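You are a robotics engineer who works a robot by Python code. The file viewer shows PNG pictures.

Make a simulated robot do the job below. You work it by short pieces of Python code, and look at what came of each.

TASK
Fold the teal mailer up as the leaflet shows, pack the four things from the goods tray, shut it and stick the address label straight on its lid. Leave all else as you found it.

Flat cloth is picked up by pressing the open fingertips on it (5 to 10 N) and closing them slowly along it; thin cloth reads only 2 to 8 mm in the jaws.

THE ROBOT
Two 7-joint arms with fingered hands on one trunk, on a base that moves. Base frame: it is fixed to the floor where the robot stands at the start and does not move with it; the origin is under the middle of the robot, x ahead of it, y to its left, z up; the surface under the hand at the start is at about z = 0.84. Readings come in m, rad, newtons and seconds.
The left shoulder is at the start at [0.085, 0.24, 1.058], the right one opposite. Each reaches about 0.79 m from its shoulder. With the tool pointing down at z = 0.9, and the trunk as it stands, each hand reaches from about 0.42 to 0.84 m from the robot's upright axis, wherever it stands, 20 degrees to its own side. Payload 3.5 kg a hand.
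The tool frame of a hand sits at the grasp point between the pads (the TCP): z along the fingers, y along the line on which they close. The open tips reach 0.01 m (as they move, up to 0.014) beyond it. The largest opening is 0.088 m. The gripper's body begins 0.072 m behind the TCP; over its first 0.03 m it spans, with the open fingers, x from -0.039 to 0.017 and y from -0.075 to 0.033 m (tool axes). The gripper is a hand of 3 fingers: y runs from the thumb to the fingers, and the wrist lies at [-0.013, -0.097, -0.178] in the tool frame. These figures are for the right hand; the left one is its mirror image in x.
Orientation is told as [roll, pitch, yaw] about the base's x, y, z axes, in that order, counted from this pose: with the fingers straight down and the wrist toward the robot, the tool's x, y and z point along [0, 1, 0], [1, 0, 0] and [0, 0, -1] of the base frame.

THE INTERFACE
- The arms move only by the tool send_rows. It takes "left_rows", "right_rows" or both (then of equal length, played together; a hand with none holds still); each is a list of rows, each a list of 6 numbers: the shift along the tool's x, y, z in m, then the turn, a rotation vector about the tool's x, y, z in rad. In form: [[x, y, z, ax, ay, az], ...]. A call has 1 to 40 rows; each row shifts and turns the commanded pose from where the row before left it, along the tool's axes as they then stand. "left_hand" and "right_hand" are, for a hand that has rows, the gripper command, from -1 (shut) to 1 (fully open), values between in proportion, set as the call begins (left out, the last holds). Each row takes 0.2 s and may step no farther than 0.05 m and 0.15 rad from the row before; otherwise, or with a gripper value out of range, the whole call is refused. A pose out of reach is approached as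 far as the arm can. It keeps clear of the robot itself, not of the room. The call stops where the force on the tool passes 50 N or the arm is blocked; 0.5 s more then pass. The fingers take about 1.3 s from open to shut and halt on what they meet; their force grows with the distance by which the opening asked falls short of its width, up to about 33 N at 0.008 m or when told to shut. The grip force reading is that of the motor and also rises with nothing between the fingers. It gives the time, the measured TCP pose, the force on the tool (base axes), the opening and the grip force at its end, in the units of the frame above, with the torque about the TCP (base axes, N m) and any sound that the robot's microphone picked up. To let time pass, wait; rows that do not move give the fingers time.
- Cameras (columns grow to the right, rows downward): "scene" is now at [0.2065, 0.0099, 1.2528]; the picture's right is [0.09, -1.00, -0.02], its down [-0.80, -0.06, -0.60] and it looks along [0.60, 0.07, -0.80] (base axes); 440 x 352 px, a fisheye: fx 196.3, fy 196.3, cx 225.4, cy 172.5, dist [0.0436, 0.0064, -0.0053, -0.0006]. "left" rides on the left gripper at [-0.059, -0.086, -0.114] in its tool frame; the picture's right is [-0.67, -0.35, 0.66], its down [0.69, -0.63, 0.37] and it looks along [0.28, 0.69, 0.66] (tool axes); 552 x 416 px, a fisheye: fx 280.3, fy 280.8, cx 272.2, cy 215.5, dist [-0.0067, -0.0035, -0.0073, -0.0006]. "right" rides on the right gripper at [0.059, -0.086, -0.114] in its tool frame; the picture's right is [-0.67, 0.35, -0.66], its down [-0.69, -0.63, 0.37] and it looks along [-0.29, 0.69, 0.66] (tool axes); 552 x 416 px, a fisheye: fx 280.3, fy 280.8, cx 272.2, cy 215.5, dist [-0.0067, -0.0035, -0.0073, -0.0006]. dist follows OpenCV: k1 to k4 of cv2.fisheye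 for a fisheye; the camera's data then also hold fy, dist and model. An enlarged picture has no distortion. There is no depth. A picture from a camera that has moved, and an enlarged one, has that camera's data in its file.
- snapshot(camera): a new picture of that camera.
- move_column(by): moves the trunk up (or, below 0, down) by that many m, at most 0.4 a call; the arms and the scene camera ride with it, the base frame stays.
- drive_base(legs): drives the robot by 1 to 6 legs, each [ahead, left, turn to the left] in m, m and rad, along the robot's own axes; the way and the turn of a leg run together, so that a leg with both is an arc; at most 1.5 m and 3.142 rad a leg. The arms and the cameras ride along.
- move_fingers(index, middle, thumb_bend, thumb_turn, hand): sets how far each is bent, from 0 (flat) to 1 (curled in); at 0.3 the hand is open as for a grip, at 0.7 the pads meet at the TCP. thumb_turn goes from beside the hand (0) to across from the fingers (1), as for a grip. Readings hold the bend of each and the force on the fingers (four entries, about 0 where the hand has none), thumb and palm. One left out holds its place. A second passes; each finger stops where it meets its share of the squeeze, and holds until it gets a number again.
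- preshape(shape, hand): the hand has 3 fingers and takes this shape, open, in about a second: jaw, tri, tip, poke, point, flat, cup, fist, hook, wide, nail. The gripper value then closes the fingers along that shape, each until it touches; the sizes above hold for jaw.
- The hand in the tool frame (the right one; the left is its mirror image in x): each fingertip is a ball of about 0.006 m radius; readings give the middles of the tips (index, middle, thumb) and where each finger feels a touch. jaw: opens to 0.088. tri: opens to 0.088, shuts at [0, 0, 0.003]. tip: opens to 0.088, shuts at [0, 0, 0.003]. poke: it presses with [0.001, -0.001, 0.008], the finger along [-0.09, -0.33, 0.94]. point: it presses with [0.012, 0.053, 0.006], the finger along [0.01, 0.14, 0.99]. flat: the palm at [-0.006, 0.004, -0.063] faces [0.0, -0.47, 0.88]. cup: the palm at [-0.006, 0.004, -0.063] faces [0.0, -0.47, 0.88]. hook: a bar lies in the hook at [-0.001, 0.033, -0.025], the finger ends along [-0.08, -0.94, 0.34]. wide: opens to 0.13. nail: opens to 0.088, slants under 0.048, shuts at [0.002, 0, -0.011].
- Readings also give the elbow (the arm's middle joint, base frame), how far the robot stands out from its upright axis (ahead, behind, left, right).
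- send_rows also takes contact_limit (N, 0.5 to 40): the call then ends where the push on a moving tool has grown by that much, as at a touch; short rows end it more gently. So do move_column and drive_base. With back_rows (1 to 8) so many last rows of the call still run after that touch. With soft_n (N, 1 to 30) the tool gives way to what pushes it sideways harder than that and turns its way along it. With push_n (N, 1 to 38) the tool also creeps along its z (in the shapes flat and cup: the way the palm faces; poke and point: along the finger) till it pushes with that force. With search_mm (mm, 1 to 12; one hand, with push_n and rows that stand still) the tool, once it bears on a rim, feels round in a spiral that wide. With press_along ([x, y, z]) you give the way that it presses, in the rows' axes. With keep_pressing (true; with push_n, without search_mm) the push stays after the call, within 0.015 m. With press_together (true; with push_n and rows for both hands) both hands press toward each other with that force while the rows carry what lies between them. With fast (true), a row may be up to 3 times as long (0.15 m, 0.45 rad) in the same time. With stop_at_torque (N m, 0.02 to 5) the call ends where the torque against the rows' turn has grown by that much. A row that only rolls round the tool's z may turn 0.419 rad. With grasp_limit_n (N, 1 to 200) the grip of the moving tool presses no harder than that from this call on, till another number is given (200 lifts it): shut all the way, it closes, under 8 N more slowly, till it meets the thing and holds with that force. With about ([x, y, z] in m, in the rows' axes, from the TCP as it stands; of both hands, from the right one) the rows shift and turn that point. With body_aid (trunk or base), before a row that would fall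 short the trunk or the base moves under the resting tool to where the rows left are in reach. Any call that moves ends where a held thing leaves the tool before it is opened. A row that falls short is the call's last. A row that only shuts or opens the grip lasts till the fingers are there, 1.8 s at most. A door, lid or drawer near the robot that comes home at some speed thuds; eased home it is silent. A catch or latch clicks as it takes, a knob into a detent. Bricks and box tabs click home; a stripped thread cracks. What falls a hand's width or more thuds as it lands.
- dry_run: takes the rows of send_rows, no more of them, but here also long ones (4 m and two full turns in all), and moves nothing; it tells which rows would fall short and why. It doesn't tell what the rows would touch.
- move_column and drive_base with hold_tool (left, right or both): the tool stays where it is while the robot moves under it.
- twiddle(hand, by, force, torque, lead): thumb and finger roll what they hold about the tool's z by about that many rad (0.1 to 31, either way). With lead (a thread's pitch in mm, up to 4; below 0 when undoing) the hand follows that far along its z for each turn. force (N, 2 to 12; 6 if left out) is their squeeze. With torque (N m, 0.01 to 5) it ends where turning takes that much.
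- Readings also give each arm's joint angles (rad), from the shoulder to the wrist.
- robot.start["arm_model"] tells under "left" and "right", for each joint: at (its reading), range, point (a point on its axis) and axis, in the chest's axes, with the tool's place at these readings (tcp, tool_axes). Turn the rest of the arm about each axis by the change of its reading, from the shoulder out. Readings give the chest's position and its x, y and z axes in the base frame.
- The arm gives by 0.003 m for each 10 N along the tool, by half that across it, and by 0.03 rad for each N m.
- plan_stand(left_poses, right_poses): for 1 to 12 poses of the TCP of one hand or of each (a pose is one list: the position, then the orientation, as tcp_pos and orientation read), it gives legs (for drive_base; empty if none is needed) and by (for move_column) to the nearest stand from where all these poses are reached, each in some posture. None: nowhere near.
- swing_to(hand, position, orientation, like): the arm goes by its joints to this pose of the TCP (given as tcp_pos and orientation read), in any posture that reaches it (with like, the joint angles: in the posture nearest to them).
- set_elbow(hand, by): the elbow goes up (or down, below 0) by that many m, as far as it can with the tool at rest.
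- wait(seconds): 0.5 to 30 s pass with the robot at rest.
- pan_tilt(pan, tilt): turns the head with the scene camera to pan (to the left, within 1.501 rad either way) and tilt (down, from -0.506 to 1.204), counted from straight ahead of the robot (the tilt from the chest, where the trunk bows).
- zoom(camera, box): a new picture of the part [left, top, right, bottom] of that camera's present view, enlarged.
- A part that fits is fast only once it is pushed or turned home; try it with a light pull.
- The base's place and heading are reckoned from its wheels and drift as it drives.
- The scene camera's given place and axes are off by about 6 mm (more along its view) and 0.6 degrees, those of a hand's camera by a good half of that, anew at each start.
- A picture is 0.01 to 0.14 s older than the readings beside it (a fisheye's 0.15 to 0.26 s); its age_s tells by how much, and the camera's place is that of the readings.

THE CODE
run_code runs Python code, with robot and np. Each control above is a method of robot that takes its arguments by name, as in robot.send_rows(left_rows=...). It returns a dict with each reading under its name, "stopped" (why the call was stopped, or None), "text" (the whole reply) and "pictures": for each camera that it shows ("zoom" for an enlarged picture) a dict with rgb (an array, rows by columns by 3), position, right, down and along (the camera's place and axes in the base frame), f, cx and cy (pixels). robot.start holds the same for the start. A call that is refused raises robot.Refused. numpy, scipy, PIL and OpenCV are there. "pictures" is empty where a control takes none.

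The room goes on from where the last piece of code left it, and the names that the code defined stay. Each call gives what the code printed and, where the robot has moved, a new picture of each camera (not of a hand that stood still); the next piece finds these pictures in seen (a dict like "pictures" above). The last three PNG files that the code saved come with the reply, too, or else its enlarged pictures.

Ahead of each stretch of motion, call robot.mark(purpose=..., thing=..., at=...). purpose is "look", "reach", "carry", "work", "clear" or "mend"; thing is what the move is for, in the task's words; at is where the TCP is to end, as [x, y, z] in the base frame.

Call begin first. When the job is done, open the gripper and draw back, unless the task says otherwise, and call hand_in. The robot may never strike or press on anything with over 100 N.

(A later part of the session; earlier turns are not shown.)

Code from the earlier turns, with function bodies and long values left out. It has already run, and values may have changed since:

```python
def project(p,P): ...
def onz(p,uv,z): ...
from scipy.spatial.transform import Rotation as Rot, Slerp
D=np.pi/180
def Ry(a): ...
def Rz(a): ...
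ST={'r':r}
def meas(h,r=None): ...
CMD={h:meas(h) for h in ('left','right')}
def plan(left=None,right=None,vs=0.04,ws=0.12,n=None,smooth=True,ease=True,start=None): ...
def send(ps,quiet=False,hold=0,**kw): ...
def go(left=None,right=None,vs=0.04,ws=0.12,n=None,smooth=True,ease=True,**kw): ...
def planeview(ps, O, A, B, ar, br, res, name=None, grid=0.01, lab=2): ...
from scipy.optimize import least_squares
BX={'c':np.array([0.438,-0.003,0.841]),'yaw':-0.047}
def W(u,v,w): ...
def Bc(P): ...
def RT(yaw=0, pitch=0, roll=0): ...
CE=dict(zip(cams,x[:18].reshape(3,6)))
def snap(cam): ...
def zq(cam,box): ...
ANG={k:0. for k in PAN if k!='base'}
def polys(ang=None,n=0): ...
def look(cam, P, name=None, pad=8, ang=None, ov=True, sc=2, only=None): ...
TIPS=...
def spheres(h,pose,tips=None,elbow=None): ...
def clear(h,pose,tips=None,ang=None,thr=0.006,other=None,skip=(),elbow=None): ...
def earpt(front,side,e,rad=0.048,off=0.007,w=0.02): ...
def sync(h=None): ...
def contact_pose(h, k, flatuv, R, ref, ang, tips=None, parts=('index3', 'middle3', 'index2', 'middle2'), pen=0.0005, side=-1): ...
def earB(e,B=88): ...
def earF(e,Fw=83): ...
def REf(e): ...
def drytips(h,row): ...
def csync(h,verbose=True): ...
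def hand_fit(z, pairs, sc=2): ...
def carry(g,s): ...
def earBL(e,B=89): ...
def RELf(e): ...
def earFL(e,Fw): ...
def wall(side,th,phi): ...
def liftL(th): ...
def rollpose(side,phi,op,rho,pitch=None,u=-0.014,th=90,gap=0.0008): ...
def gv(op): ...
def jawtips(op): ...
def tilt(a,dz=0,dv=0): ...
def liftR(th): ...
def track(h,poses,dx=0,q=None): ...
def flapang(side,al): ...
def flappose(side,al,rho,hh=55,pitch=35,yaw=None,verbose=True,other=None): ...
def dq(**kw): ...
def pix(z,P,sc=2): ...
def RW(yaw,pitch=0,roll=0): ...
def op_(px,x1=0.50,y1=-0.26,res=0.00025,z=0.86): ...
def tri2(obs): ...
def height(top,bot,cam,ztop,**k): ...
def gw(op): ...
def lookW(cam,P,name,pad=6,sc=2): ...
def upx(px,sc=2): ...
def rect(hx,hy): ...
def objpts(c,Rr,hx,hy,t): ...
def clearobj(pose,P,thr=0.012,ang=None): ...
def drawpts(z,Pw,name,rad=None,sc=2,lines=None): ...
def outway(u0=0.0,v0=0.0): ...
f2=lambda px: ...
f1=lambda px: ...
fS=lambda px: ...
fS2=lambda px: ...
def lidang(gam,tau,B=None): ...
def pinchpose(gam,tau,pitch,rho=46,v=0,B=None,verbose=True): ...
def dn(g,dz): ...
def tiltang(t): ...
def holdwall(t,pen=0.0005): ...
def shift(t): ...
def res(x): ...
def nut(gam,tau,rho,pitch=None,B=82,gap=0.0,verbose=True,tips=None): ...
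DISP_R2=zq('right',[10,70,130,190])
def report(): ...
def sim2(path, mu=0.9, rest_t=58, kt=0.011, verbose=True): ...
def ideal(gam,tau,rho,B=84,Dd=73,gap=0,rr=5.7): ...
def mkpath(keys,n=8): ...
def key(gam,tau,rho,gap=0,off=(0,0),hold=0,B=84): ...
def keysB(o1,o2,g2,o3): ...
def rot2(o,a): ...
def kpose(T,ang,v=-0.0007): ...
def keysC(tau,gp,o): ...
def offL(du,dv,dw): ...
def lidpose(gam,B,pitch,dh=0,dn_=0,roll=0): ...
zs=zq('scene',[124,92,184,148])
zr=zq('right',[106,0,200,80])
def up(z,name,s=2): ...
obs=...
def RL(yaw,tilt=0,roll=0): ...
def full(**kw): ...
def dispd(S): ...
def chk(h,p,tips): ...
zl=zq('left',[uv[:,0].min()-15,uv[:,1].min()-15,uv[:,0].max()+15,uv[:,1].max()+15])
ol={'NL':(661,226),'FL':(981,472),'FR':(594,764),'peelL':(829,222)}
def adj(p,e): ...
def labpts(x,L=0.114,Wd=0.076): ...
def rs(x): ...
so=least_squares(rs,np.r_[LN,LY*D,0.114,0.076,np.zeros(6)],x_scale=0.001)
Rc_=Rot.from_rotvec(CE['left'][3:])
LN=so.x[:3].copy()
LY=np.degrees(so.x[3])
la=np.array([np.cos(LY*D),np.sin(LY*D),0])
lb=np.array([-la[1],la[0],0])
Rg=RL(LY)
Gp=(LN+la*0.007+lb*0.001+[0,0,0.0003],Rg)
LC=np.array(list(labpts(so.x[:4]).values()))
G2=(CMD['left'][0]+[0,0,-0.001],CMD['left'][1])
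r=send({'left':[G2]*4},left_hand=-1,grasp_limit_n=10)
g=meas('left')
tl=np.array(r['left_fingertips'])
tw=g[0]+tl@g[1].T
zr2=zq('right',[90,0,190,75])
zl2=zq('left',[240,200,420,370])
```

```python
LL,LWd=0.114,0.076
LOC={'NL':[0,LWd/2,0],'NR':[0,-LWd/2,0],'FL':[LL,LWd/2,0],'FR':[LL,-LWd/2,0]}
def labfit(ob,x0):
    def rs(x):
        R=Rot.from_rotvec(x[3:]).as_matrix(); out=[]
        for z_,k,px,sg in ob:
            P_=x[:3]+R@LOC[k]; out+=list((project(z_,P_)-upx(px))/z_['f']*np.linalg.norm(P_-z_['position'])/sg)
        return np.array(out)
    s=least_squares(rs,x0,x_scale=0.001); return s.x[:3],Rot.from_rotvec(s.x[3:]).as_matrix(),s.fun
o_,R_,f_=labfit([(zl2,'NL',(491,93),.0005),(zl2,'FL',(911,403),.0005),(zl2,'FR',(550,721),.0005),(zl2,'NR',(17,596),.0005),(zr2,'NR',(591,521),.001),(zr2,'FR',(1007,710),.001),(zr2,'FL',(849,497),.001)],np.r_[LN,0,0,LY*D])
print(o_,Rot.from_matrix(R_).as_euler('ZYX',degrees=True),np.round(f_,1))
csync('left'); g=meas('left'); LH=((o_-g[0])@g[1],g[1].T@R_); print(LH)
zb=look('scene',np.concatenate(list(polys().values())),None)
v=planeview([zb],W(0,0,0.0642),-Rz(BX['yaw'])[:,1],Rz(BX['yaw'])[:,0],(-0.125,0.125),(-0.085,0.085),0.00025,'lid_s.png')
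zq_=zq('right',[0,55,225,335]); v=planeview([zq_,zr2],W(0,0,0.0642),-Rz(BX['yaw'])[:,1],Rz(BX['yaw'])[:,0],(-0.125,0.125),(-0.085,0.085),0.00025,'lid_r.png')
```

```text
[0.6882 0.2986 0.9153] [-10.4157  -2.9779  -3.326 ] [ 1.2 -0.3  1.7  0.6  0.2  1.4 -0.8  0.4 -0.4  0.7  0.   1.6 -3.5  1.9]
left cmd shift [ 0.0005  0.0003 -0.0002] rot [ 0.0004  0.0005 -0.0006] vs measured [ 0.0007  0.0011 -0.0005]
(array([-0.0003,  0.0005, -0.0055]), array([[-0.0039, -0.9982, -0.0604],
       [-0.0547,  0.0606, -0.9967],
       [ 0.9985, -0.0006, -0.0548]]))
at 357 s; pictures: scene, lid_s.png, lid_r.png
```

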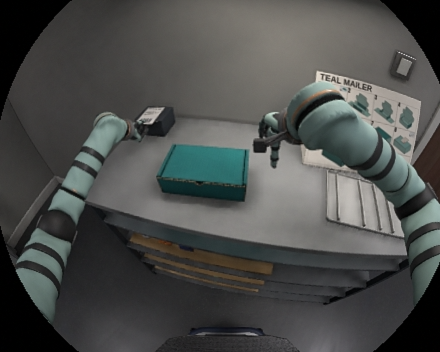

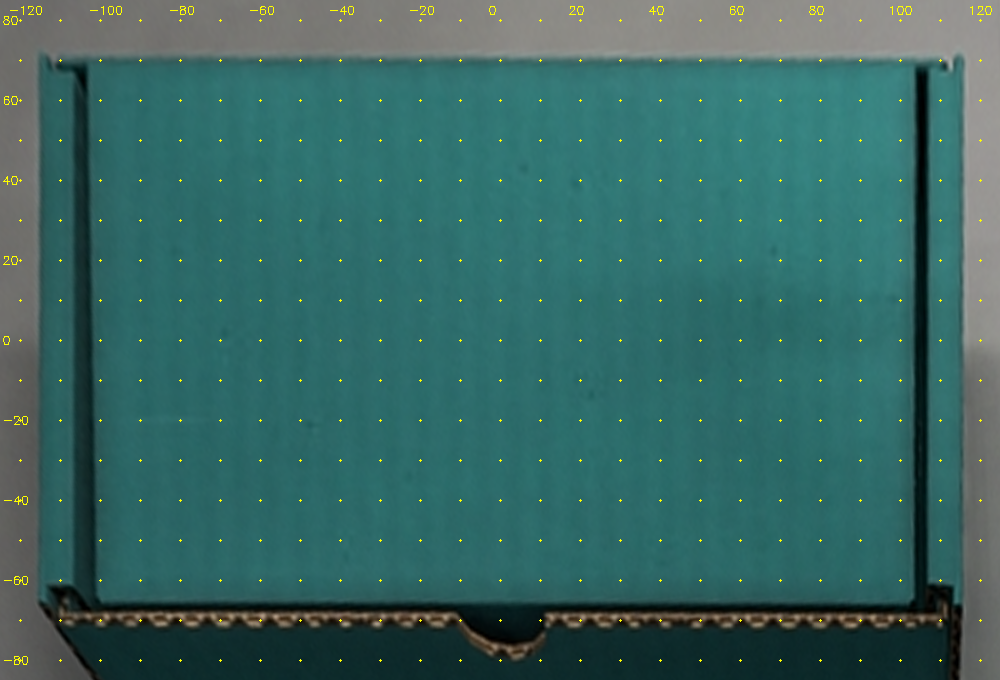

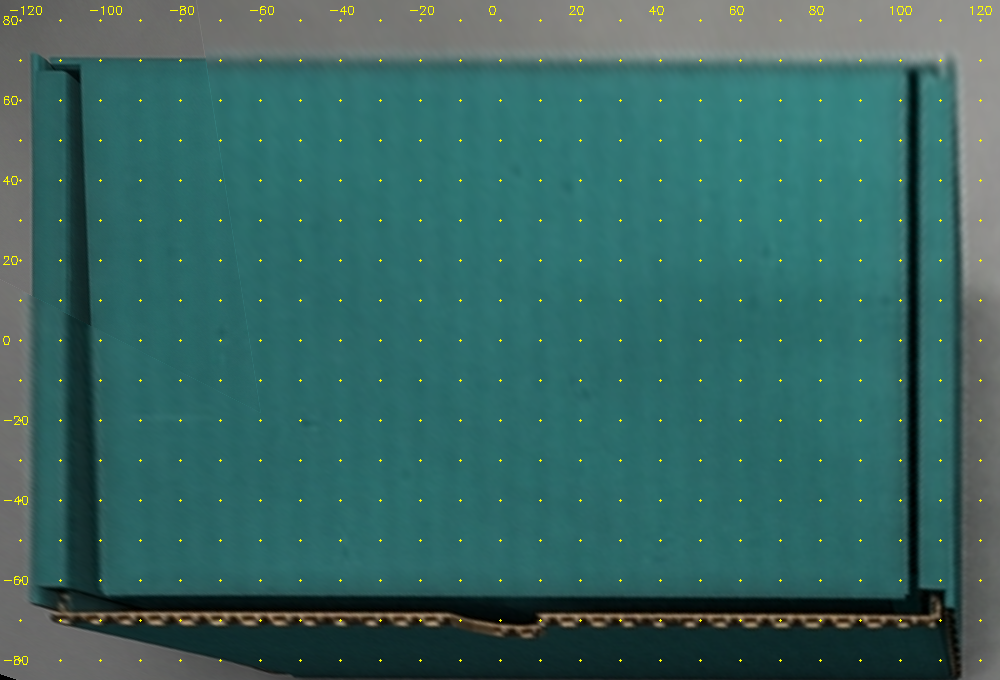

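```python
ANG.update(lidang(91.4,88,89)); BX['c']=BX['c']+Rz(BX['yaw'])@np.array([0.0005,-0.0003,0])
UF,VC=0.059,-0.020
def lidw(u): return 0.0655-(0.068-u)*np.tan(1.4*D)
def labpose(tilt,up=0,du=0,dv=0,dyaw=0,LH_=None):
    oh,Rh_=LH_ or LH; Rl=Rz(BX['yaw']+dyaw*D)@Ry(tilt*D); far=W(UF+du,VC+dv,lidw(UF)+up); o=far-Rl@[LL,0,0]; R=Rl@Rh_.T; return (o-R@oh,R)
tlS=np.array(ST['r']['left_fingertips'])*[-1,1,1]
for t_ in (8,10,12,14):
    p=labpose(t_); print(t_,np.round(Bc(p[0])*1000,1),clear('left',p,tlS,thr=0.012),'| open',clear('left',p,jawtips(0.012),thr=0.012))
Rp=RT(70,8); tS=np.array(TIPS['shut'])
def pin(u,v,w,R=Rp):
    Q=tS@R.T; i=Q[:,2].argmin(); c=Q.mean(0); return (W(u,v,w+0.006)-[c[0],c[1],Q[i,2]],R)
def gapLR(pl,pr,tl_=tlS,tr_=tS):
    A,na=spheres('left',pl,tl_); B_,nb=spheres('right',pr,tr_); d=np.linalg.norm(A[:,None,:3]-B_[None,:,:3],axis=2)-A[:,None,3]-B_[None,:,3]; i,j=np.unravel_index(d.argmin(),d.shape); return na[i],nb[j],round(d.min()*1000)
print(gapLR(labpose(11),pin(0.046,VC,0.068)),gapLR(labpose(11),pin(0.046,-0.085,0.115)))
csync('right')
HL=labpose(11,up=0.012); HR=pin(0.046,-0.085,0.115)
g0=CMD['left']
WLc=[(g0[0]-la*0.012+[0,0,0.02],g0[1]),(np.array([0.60,0.25,0.972]),labpose(4)[1]),(HL[0]+Rz(BX['yaw'])@np.array([0.012,0.06,0.024]),labpose(9)[1]),HL]
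ps=plan(left=WLc,right=[HR],vs=0.025,ws=0.1)
for a,b in zip(ps['left'],ps['right']):
    lo=a[0]+a[1]@LH[0]; C_=np.array([lo+a[1]@LH[1]@LOC[k] for k in LOC])
    print(np.round(a[0],3),'label low %.3f'%C_[:,2].min(),chk('left',a,tlS)[:20],clear('left',a,tlS,thr=0.015),gapLR(a,b))
print(dq(left=WLc,right=[HR])); print(dq(right=[HR,pin(0.046,VC,0.068),pin(0,VC,0.064),pin(-0.045,VC+0.028,0.064),pin(0.048,VC+0.028,0.064)]))
```

```text
8 [-48.4 -20.4  80.6] middle2/F 0, index2/F 1, middle1/F 3, index1/F 4, middle2/lid 4, middle2/tuck 4, middle3/lid 5 | open middle2/lid -7, middle2/tuck -7, index2/F -6, middle2/F -6, middle3/lid -6, index2/lid -5, index2/tuck -5
10 [-47.8 -20.4  84.3] middle2/F 5, index2/F 6, middle1/F 7, index1/F 7, middle2/lid 8, middle2/tuck 8, middle3/lid 9 | open middle2/F -5, index2/F -4, middle2/lid -3, middle2/tuck -3, middle3/lid -2, index2/lid -1, index2/tuck -1
12 [-47.1 -20.4  88. ] middle2/F 9, middle1/F 10, index2/F 10, index1/F 11 | open middle2/F -2, index2/F 0, middle2/lid 2, middle2/tuck 2, middle3/lid 2, index2/lid 3, middle1/F 3
14 [-46.2 -20.4  91.7]  | open middle2/F 3, index2/F 5, middle2/lid 6, middle2/tuck 6, middle1/F 6, middle3/lid 6, index2/lid 7
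(np.str_('flange'), np.str_('cam'), 67) (np.str_('thumb2'), np.str_('index3'), 94)
right cmd shift [-0.     -0.0007  0.    ] rot [ 0.0008 -0.0001  0.001 ] vs measured [ 0.0006 -0.0014 -0.0007]
[0.688 0.3   0.928] label low 0.925 disp middle3 16 labe  (np.str_('wrist'), np.str_('cam'), 346)
[0.671 0.298 0.944] label low 0.942 disp middle3 37 labe  (np.str_('wrist'), np.str_('cam'), 335)
[0.653 0.289 0.956] label low 0.954 disp middle3 57 labe  (np.str_('wrist'), np.str_('cam'), 317)
[0.635 0.277 0.964] label low 0.961 disp middle3 75 labe  (np.str_('wrist'), np.str_('cam'), 298)
[0.617 0.263 0.97 ] label low 0.964 disp middle3 91 labe  (np.str_('wrist'), np.str_('cam'), 279)
[0.598 0.248 0.972] label low 0.964 disp index3 107 labe  (np.str_('wrist'), np.str_('cam'), 259)
[0.58  0.234 0.972] label low 0.963 disp index3 123 labe  (np.str_('wrist'), np.str_('cam'), 243)
[0.562 0.218 0.972] label low 0.961 disp index3 141 labe  (np.str_('wrist'), np.str_('cam'), 228)
[0.544 0.202 0.971] label low 0.960 disp index3 160 labe  (np.str_('flange'), np.str_('palm'), 214)
[0.527 0.186 0.97 ] label low 0.958 disp index3 180 labe  (np.str_('wrist'), np.str_('cam'), 200)
[0.511 0.169 0.969] label low 0.956 disp index3 200 labe  (np.str_('wrist'), np.str_('cam'), 186)
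[0.495 0.151 0.968] label low 0.954 disp index3 220 labe  (np.str_('middle3'), np.str_('index2'), 169)
[0.481 0.132 0.967] label low 0.951 disp index3 240 labe  (np.str_('middle3'), np.str_('index2'), 149)
[0.469 0.112 0.965] label low 0.948 disp index3 259 labe  (np.str_('middle3'), np.str_('index2'), 131)
[0.459 0.091 0.961] label low 0.943 disp index3 277 labe  (np.str_('middle3'), np.str_('index2'), 114)
[0.452 0.07  0.953] label low 0.933 disp index3 292 labe  (np.str_('middle3'), np.str_('index3'), 102)
[0.447 0.054 0.944] label low 0.924 disp index3 304 labe  (np.str_('middle3'), np.str_('index3'), 94)
[0.445 0.044 0.94 ] label low 0.919 disp index3 311 labe  (np.str_('thumb2'), np.str_('index3'), 91)
every row is in reach
every row is in reach
at 357 s; pictures: scene
```

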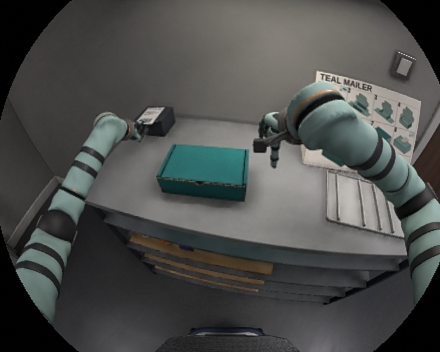

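```python
robot.mark(purpose='carry',thing='address label',at=[float(x) for x in HL[0]])
r=send(ps,right_hand=-1)
print(r['left_fingertips'],r['right_fingertips'],r['left_elbow'],r['right_elbow'])
def labW(g=None):
    g=g or meas('left'); return np.array([g[0]+g[1]@(LH[0]+LH[1]@LOC[k]) for k in LOC])
def zpts(cam,Pw,pad=12):
    p=snap(cam); uv=project(p,np.array(Pw)); h,w=p['rgb'].shape[:2]
    return zq(cam,[max(0,uv[:,0].min()-pad),max(0,uv[:,1].min()-pad),min(w,uv[:,0].max()+pad),min(h,uv[:,1].max()+pad)])
TG=np.array([W(u,v,lidw(u)) for u,v in ((UF-LL,VC+LWd/2),(UF-LL,VC-LWd/2),(UF,VC-LWd/2),(UF,VC+LWd/2),(UF-LL,VC+LWd/2))])
LIDP=np.array([W(u,v,lidw(u)) for u,v in ((-0.063,0.103),(-0.063,-0.103),(0.068,-0.103),(0.068,0.103),(-0.063,0.103))])
Lw=labW()
zl3=zpts('left',np.r_[Lw,TG],25); drawpts(zl3,list(Lw),'zl.png',lines=[TG,LIDP])
zr3=zpts('right',np.r_[Lw,TG],25); drawpts(zr3,list(Lw),'zr.png',lines=[TG,LIDP])
zs3=zpts('scene',np.r_[Lw,LIDP],8); drawpts(zs3,list(Lw),'zs.png',lines=[TG,LIDP])
```

```text
t 360.8 stopped None
  left p [0.4459 0.0441 0.9395] o [-13.2  75.3 159.4] F [-0.3, -0.3, -0.3] T [-0.02, -0.02, -0.05] op 0.0 gf 9.8 ff [5.7, 3.2, 0.0, 0.0, 9.0, 0.1] q [ 1.3   0.53 -0.79  2.05  1.54 -2.45 -1.07]
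  right p [ 0.5275 -0.0319  0.965 ] o [ 0.1 -7.7 62.7] F [-0.5, -0.3, -0.8] T [0.03, -0.02, 0.0] op 0.0003 gf 33.0 ff [0.0, 0.1, 0.0, 0.0, 0.0, 0.1] q [ 1.42  0.56 -0.49  1.34  1.77 -1.62  0.2 ]
  >> left_touch: [[-0.0045, -0.0021, 0.0025], [0.0093, -0.0007, 0.0027], [0.0, -0.0019, 0.0026]]
  >> left joints allow a turn about the tool's z of: [2.269, -2.269]
  >> right joints allow a turn about the tool's z of: [2.094, -0.873]
[[-0.0044, 0.0022, 0.0028], [0.0088, 0.0028, 0.0031], [0.0008, -0.006, 0.0013]] [[0.0051, -0.003, 0.0015], [-0.0092, 0.0007, 0.0027], [-0.0019, 0.0019, -0.0002]] [0.2657, 0.3002, 0.954] [0.2787, -0.3032, 1.0009]
at 361 s; pictures: scene, right, left, zl.png, zr.png, zs.png
```

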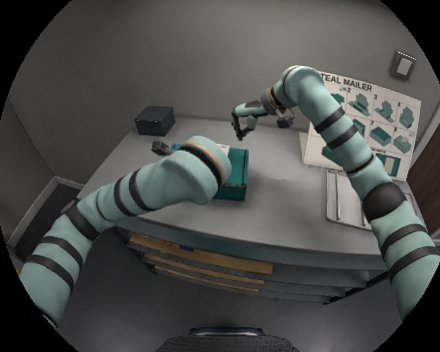

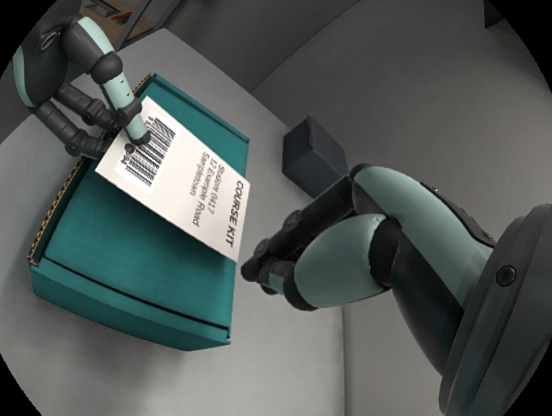

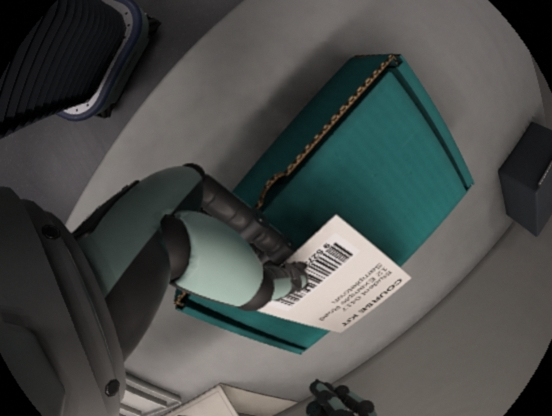

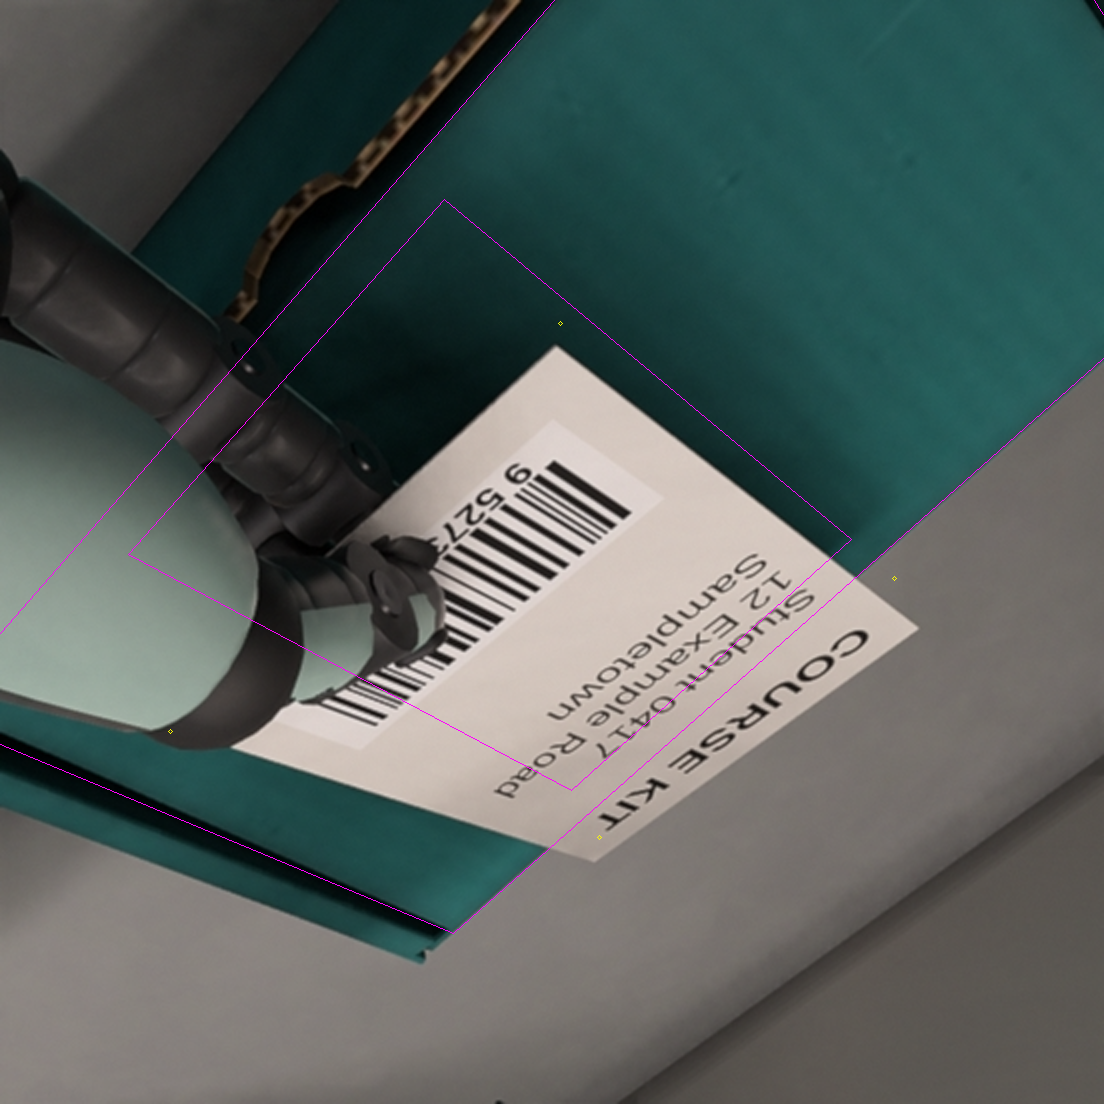

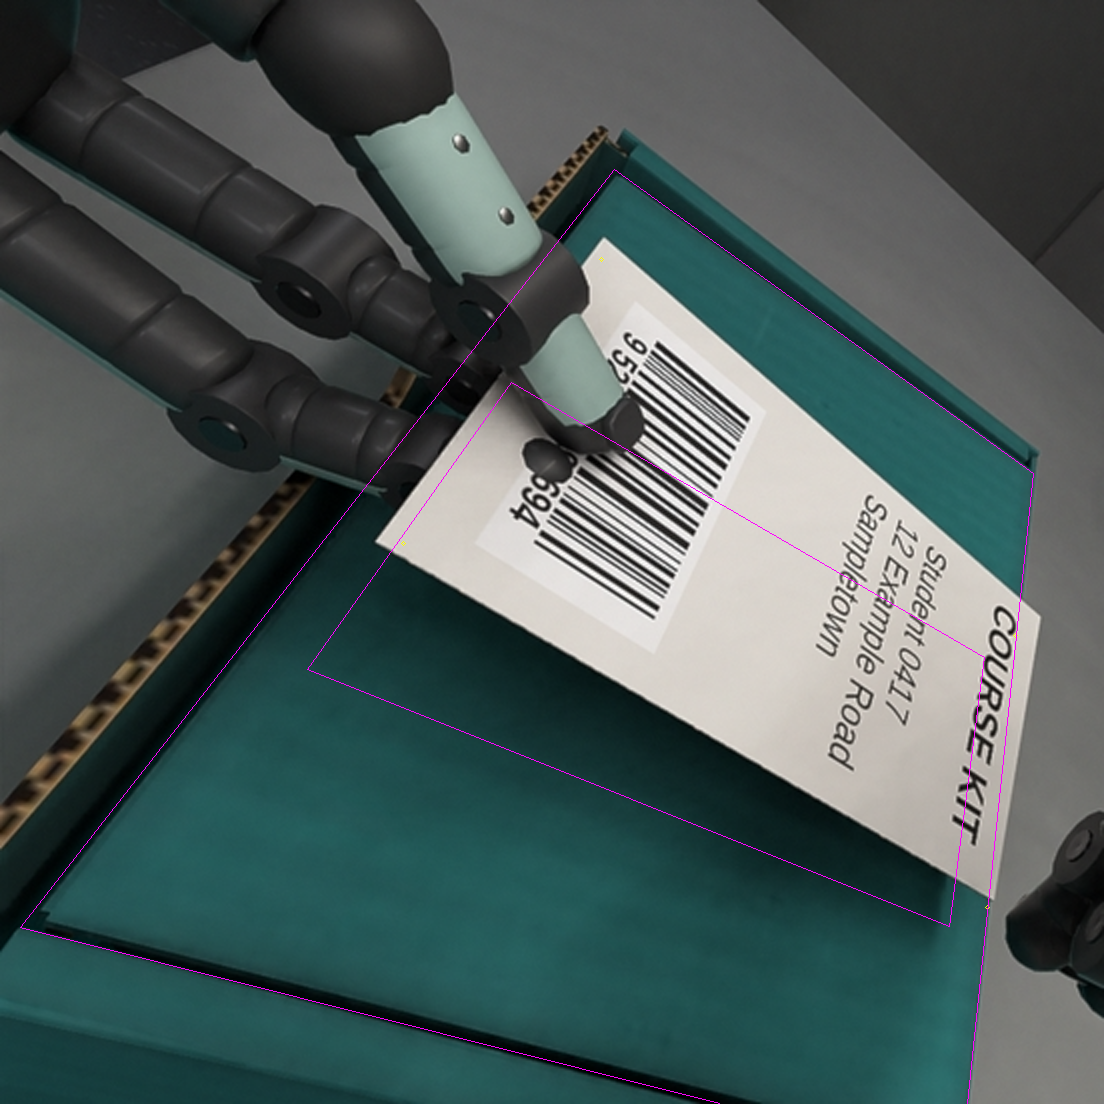

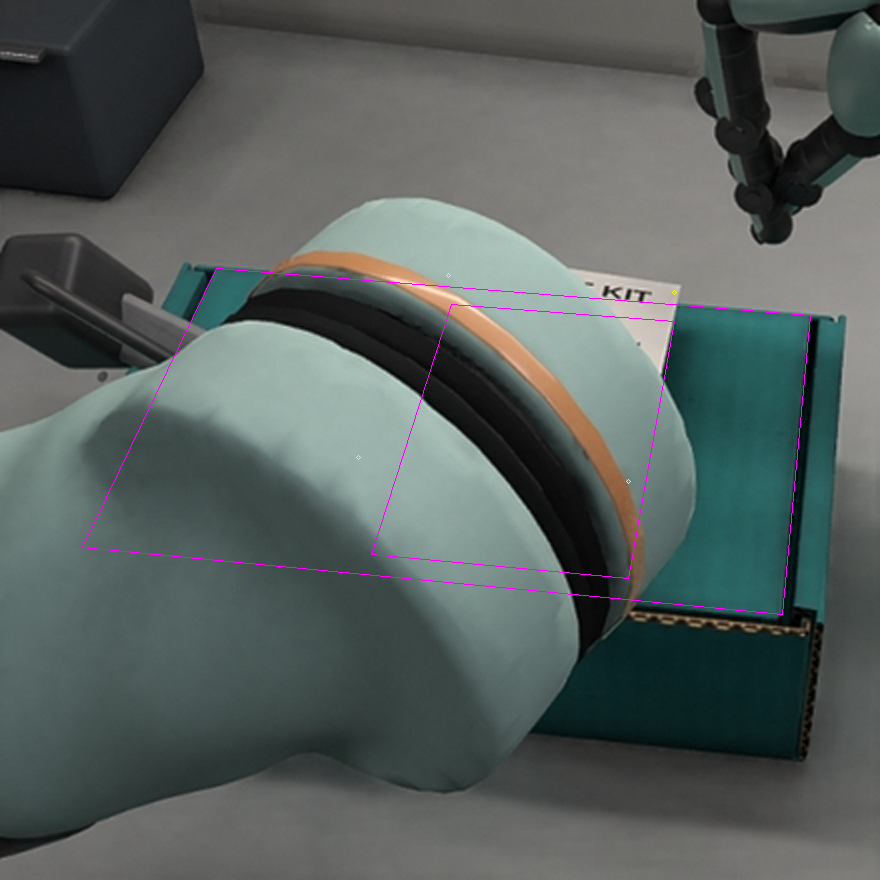

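```python
g=meas('left'); x0=np.r_[g[0]+g[1]@LH[0],Rot.from_matrix(g[1]@LH[1]).as_rotvec()]
o_,R_,f_=labfit([(zl3,'NL',(556,345),.0007),(zl3,'FL',(919,628),.0007),(zl3,'FR',(596,862),.0007),(zr3,'NL',(604,238),.0007),(zr3,'NR',(375,541),.0007),(zr3,'FR',(994,900),.0007),(zr3,'FL',(1040,615),.0007),(zs3,'FR',(681,285),.001)],x0)
print(np.round(f_,1)); print(Bc(o_)*1000,Rot.from_matrix(Rz(-BX['yaw'])@R_).as_euler('ZYX',degrees=True))
print(np.round(Bc(np.array([o_+R_@LOC[k] for k in LOC]))*1000,1))
csync('left'); gc=CMD['left']; LH2=((o_-gc[0])@gc[1],gc[1].T@R_); print(LH2)
# lid corners seen from the right camera and the left one
for nm,z_,px,w_ in [('FLr',zr3,(617,176),.0623),('FRr',zr3,(48,911),.0623),('BLr',zr3,(1034,470),.0655),('BRl',zl3,(452,931),.0655),('FRs',zs3,(786,610),.0623),('BRs',zs3,(808,318),.0655)]: print(nm,np.round(Bc(onz(z_,upx(px),BX['c'][2]+w_))*1000,1))
tlS=np.array(ST['r']['left_fingertips'])*[-1,1,1]
for t_ in (9,10,11): p=labpose(t_,LH_=LH2); print(t_,np.round(Bc(p[0])*1000,1),np.degrees(Rot.from_matrix(p[1]@gc[1].T).as_rotvec()),clear('left',p,tlS,thr=0.012))
```

```text
[ 0.7  0.3  1.1 -0.8  0.3  0.3 -0.8 -0.5 -0.7 -0.   0.1  1.1  0.   1.3 -0.5 -0.2]
[-54.1177 -21.521  101.083 ] [-0.1972  8.3756  4.2517]
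[[-53.6  16.4 103.9]
 [-54.7 -59.4  98.3]
 [ 59.2  16.   87.3]
 [ 58.1 -59.8  81.7]]
left cmd shift [ 0.0002  0.0001 -0.0004] rot [ 0.0009  0.0003 -0.0002] vs measured [-0.0007  0.0003 -0.0001]
(array([ 0.0013, -0.0016, -0.0075]), array([[-0.0034, -0.9999,  0.0136],
       [-0.1009, -0.0132, -0.9948],
       [ 0.9949, -0.0048, -0.1008]]))
FLr [-61.7 101.3  62.3]
FRr [ -61.8 -100.5   62.3]
BLr [ 68.4 104.7  65.5]
BRl [  67.4 -102.7   65.5]
FRs [ -61.2 -104.    62.3]
BRs [  66.2 -102.5   65.5]
9 [-46.8 -18.8  79.6] [-4.0922  1.1437  0.8393] middle2/F 2, index2/F 2, middle1/F 4, index1/F 4, middle2/lid 6, middle2/tuck 6, index2/lid 6
10 [-46.5 -18.8  81.5] [-3.9618  2.1347  0.876 ] middle2/F 4, index2/F 4, middle1/F 6, index1/F 6, middle2/lid 8, middle2/tuck 8, index2/lid 8
11 [-46.2 -18.8  83.3] [-3.8313  3.1257  0.9126] middle2/F 6, index2/F 7, middle1/F 8, index1/F 8, middle2/lid 10, middle2/tuck 10, index2/lid 10
at 361 s; pictures: scene
```

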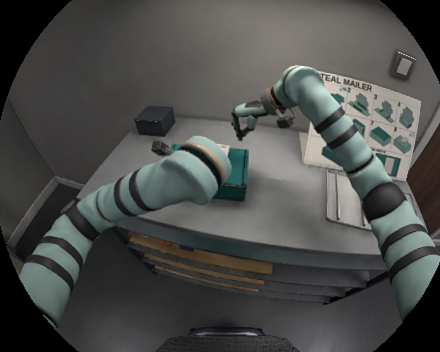

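```python
UF=0.0595; LH=LH2
tS=np.array(ST['r']['right_fingertips']); csync('right')
FL_=labpose(11,up=0.0003); PR1=pin(0.046,VC,0.0765)
mL=labpose(11,up=0.006); mR=pin(0.046,VC-0.018,0.098)
ps=plan(left=[mL,FL_],right=[mR,PR1],vs=0.014,ws=0.05); print(len(ps['left']),gapLR(FL_,PR1,tlS,tS))
robot.mark(purpose='carry',thing='address label',at=[float(x) for x in FL_[0]])
r=send(ps)
Lw=labW()
zl3=zpts('left',np.r_[Lw,TG],25); drawpts(zl3,list(Lw),'zl.png',lines=[TG,LIDP])
zr3=zpts('right',np.r_[Lw,TG],25); drawpts(zr3,list(Lw),'zr.png',lines=[TG,LIDP])
```

```text
right cmd shift [-0.0001  0.0005  0.0001] rot [0.0006 0.0005 0.0005] vs measured [ 0.     -0.0002  0.0017]
7 (np.str_('flange'), np.str_('cam'), 65)
t 362.8 stopped None
  left p [0.4463 0.0451 0.9289] o [  2.7  73.1 175.4] F [-0.9, 0.3, 9.5] T [-0.04, 0.26, -0.02] op 0.0 gf 10.5 ff [5.9, 14.8, 0.1, 0.0, 11.4, 0.0] q [ 1.26  0.53 -0.75  2.03  1.52 -2.38 -1.1 ]
  right p [0.5346 0.0329 0.9268] o [ 0.  -7.7 62.7] F [0.5, 0.4, 1.4] T [0.01, 0.02, 0.01] op 0.0003 gf 32.3 ff [0.0, 0.1, 0.1, 0.0, 0.0, 0.0] q [ 1.44  0.4  -0.56  1.2   1.61 -1.48  0.15]
  >> left_touch: [[-0.0065, -0.0022, 0.0031], [0.0088, 0.0285, -0.0178], [0.0006, -0.0028, 0.0036]]
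  >> left joints allow a turn about the tool's z of: [2.793, -2.269]
  >> right joints allow a turn about the tool's z of: [2.269, -0.698]
  off left [-0.0006 -0.0004  0.0037] 0.003
at 363 s; pictures: scene, right, left, zl.png, zr.png
```

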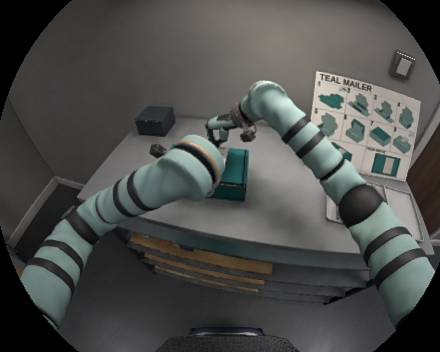

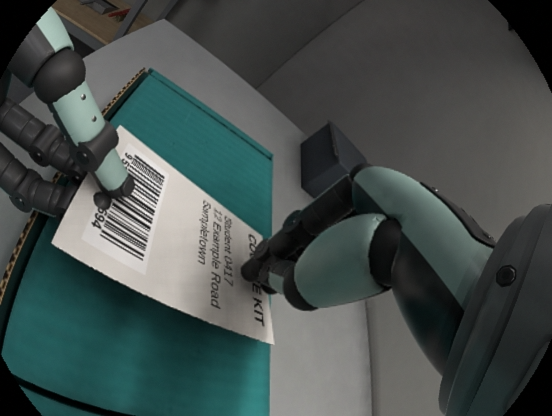

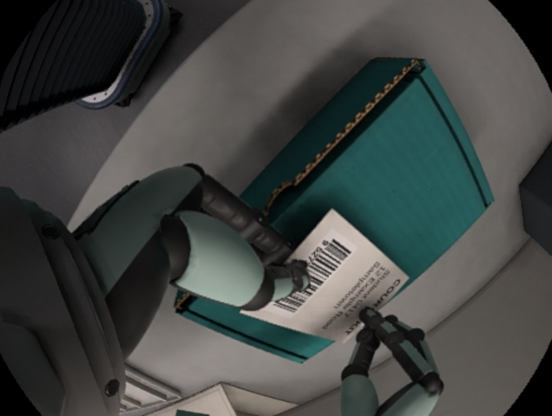

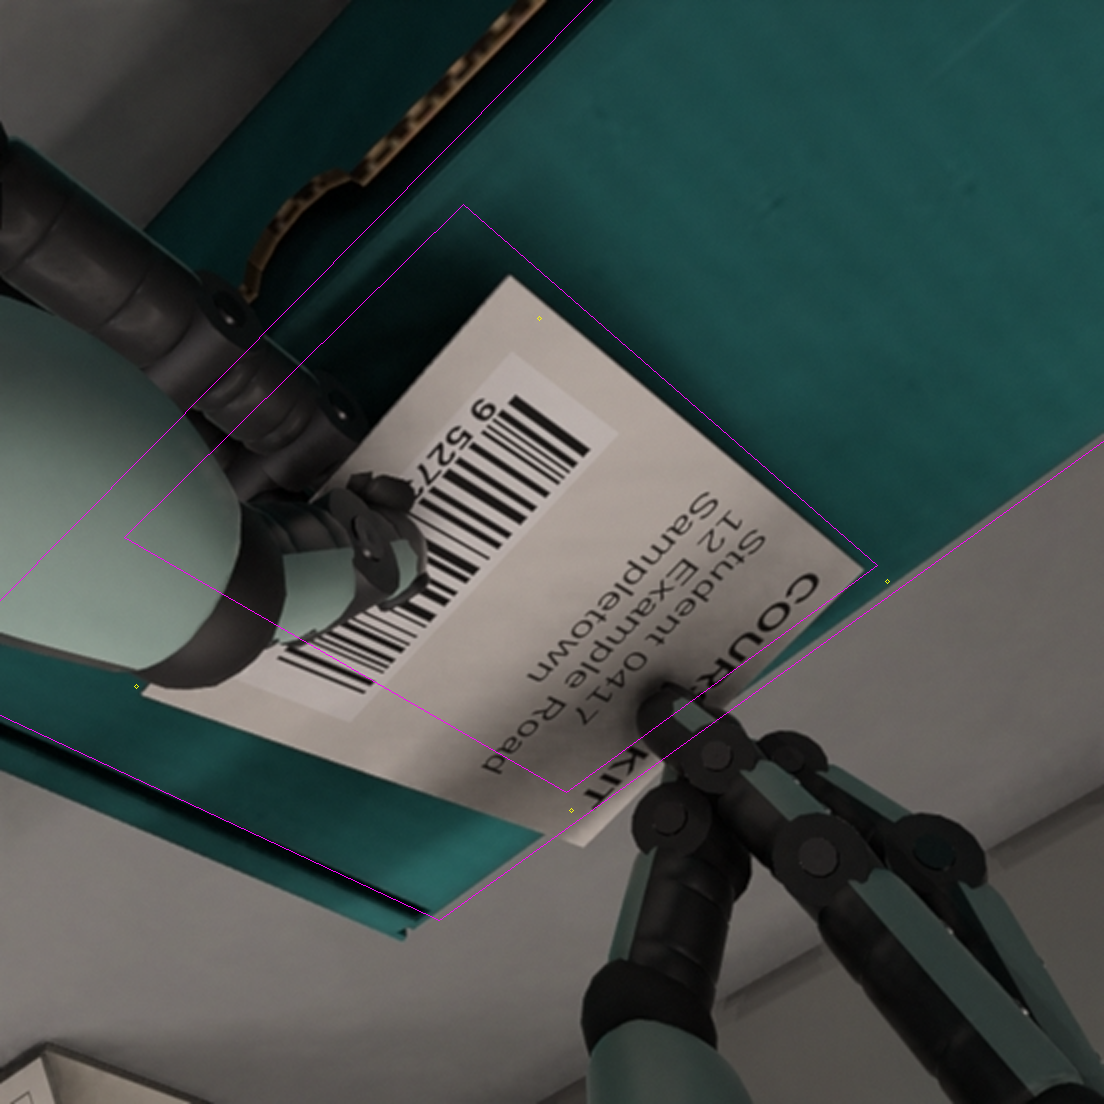

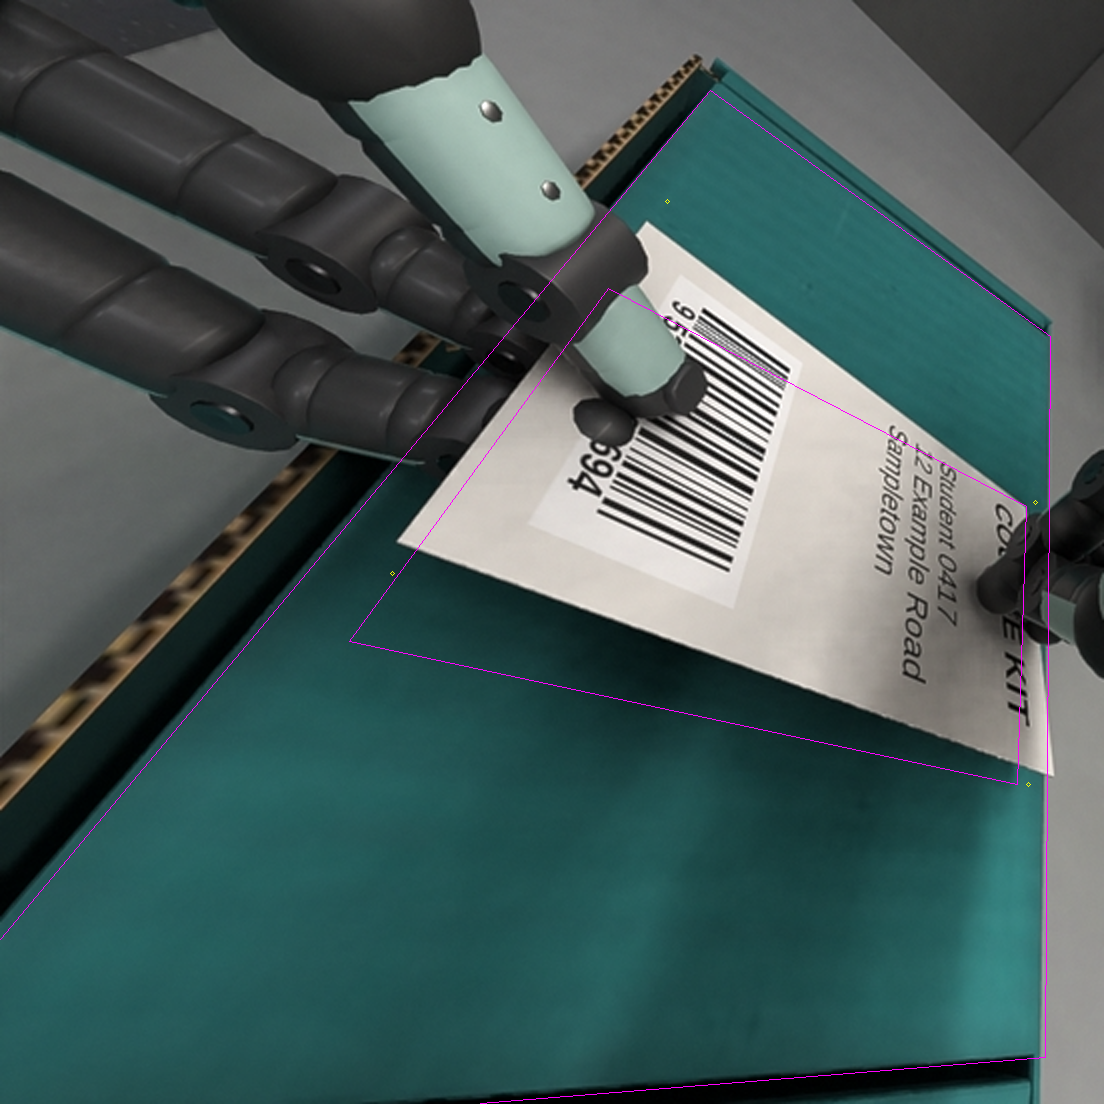

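```python
FL_=labpose(14.5,up=0.0005)
robot.mark(purpose='mend',thing='address label',at=[float(x) for x in FL_[0]])
r=go(left=[FL_],n=3)
print(r['left_fingertips'])
Lw=labW()
zl3=zpts('left',np.r_[Lw,TG],25); drawpts(zl3,list(Lw),'zl.png',lines=[TG,LIDP])
zr3=zpts('right',np.r_[Lw,TG],25); drawpts(zr3,list(Lw),'zr.png',lines=[TG,LIDP])
```

```text
t 363.9 stopped None
  left p [0.4481 0.044  0.9318] o [  2.9  69.6 175.6] F [0.6, 0.5, -0.4] T [0.02, 0.01, 0.03] op 0.0 gf 10.3 ff [6.6, 2.8, 0.0, 0.1, 9.4, 0.0] q [ 1.29  0.53 -0.73  2.    1.64 -2.42 -1.08]
  >> left_touch: [[-0.0062, -0.001, 0.0019], [0.0085, -0.0021, 0.0037], [-0.0011, -0.0018, 0.0034]]
  >> left joints allow a turn about the tool's z of: [3.491, -2.269]
[[-0.0062, 0.0025, 0.0026], [0.0089, 0.0026, 0.0031], [-0.001, -0.0066, 0.0022]]
at 364 s; pictures: scene, left, zl.png, zr.png
```

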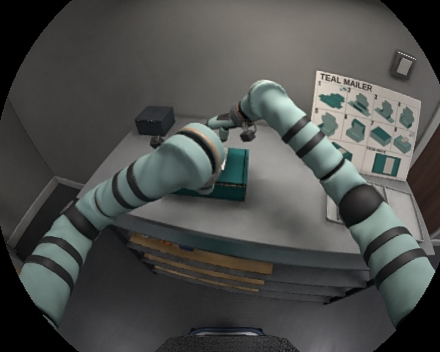

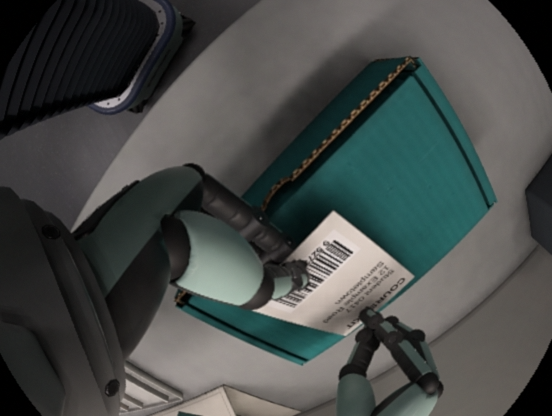

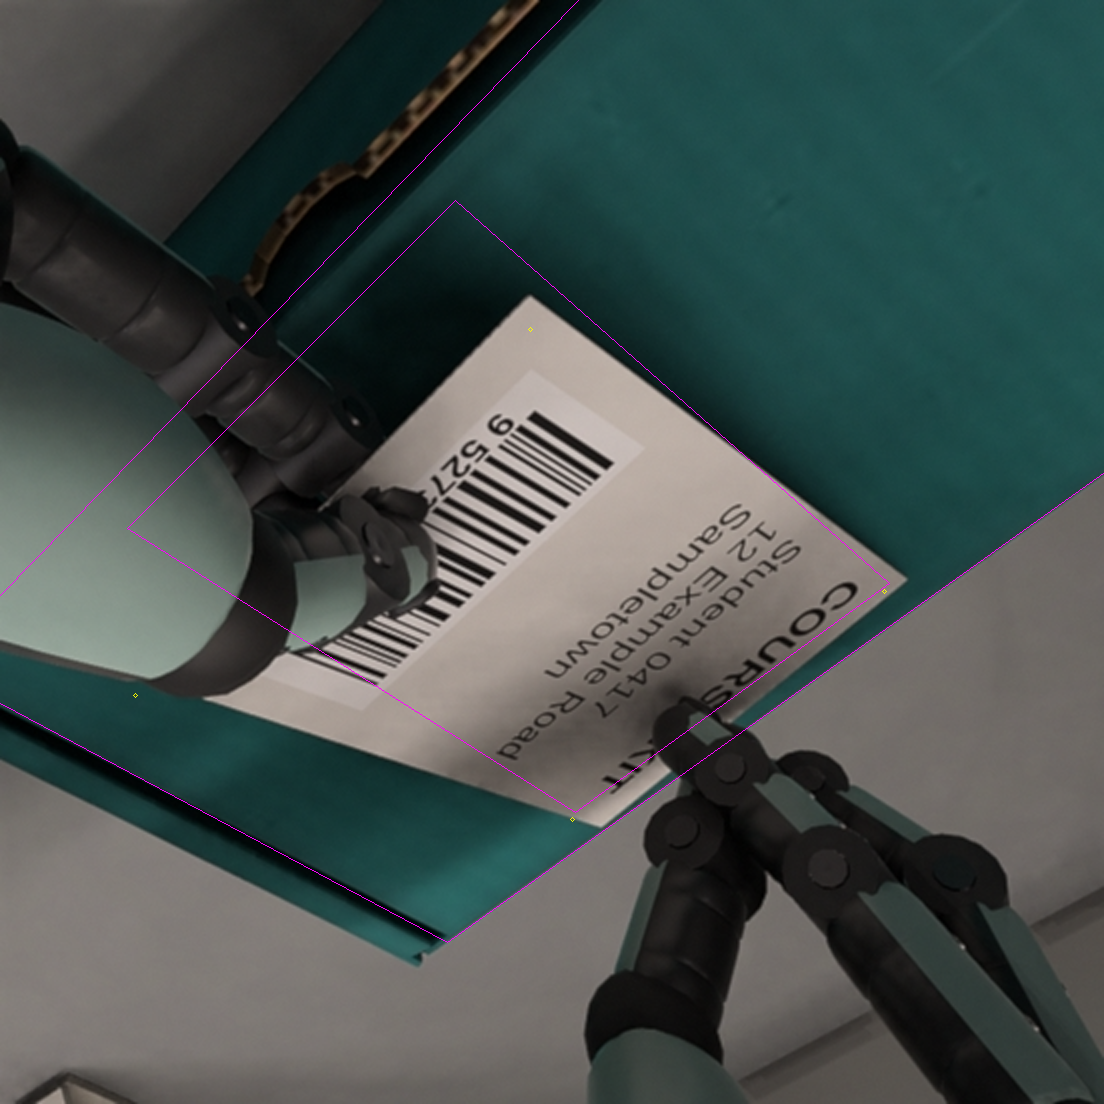

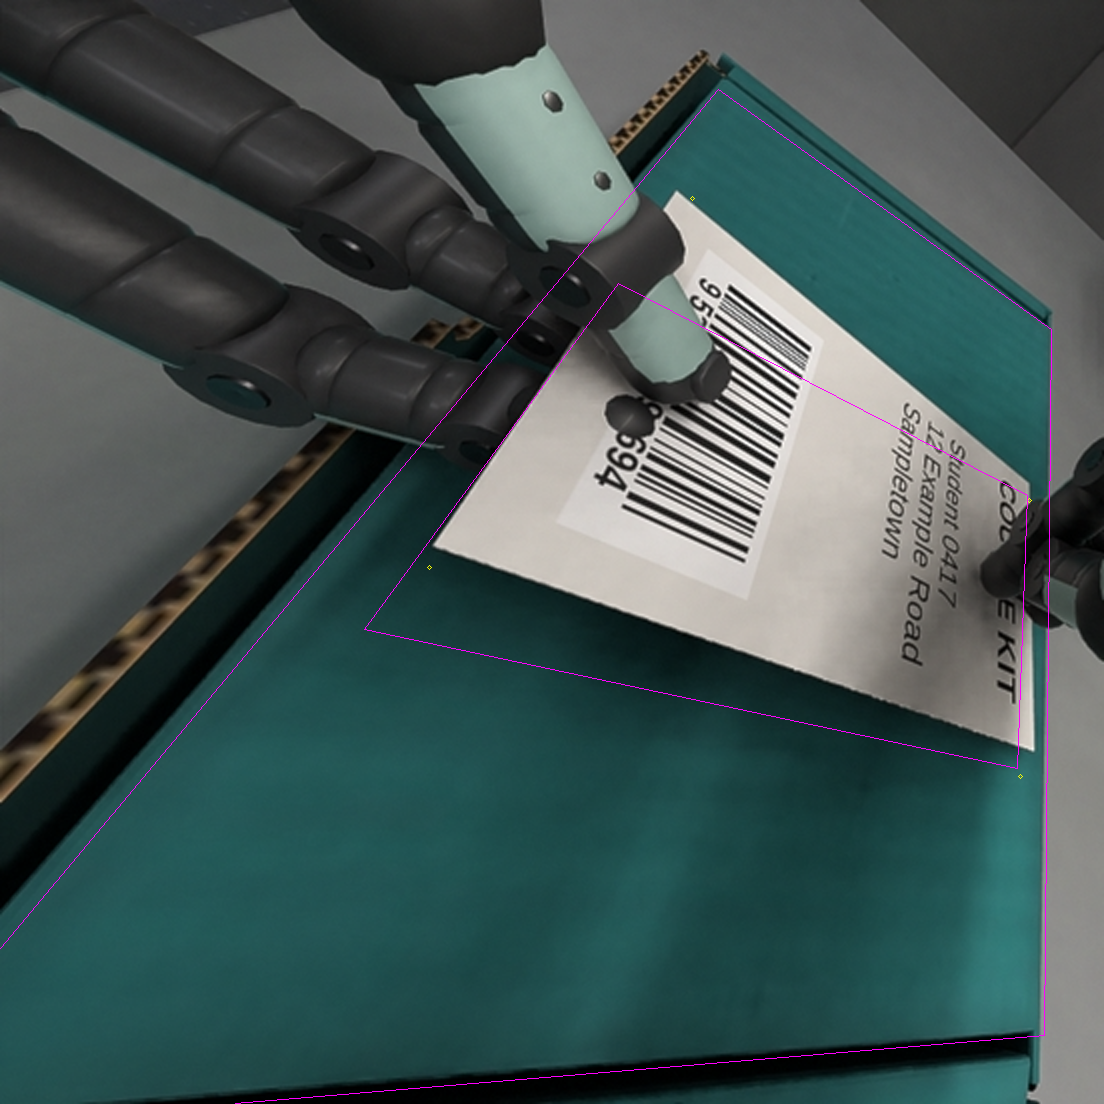

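```python
g=meas('left'); x0=np.r_[g[0]+g[1]@LH[0],Rot.from_matrix(g[1]@LH[1]).as_rotvec()]
o_,R_,f_=labfit([(zl3,'NL',(529,295),.0007),(zl3,'FL',(908,579),.0007),(zl3,'FR',(601,828),.0007),(zr3,'NL',(676,190),.0007),(zr3,'NR',(432,545),.0007),(zr3,'FR',(1035,751),.0007),(zr3,'FL',(1030,483),.0007)],x0)
print(np.round(f_,1)); print(Bc(o_)*1000,Rot.from_matrix(Rz(-BX['yaw'])@R_).as_euler('ZYX',degrees=True))
print(np.round(Bc(np.array([o_+R_@LOC[k] for k in LOC]))*1000,1))
for nm,z_,px,w_ in [('FLr',zr3,(722,84),.0635),('BLr',zr3,(1050,324),.0655),('BRr',zr3,(1034,1031),.0655),('BRl',zl3,(445,939),.0655)]: print(nm,np.round(Bc(onz(z_,upx(px),BX['c'][2]+w_))*1000,1))
gr=meas('right'); print(Bc(gr[0]+np.array(r['right_fingertips'])@gr[1].T)*1000)
```

```text
[-0.9 -0.2 -0.   0.1 -1.  -0.1  0.3  0.1  0.5 -0.1  0.2 -0.3  0.2 -0.4]
[-52.5111 -18.9468  93.122 ] [ 1.0212 12.1859 -2.0812]
[[-53.5  19.   91.8]
 [-51.5 -56.9  94.5]
 [ 57.9  21.   67.7]
 [ 59.9 -54.9  70.4]]
FLr [-62.9 104.5  63.5]
BLr [ 67.5 105.5  65.5]
BRr [  65.4 -102.4   65.5]
BRl [  66.9 -102.7   65.5]
[[ 37.6388 -21.424   83.52  ]
 [ 52.3789 -22.7774  82.8006]
 [ 45.8113 -19.5053  85.8501]]
at 364 s; pictures: none, as the robot has not moved
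```

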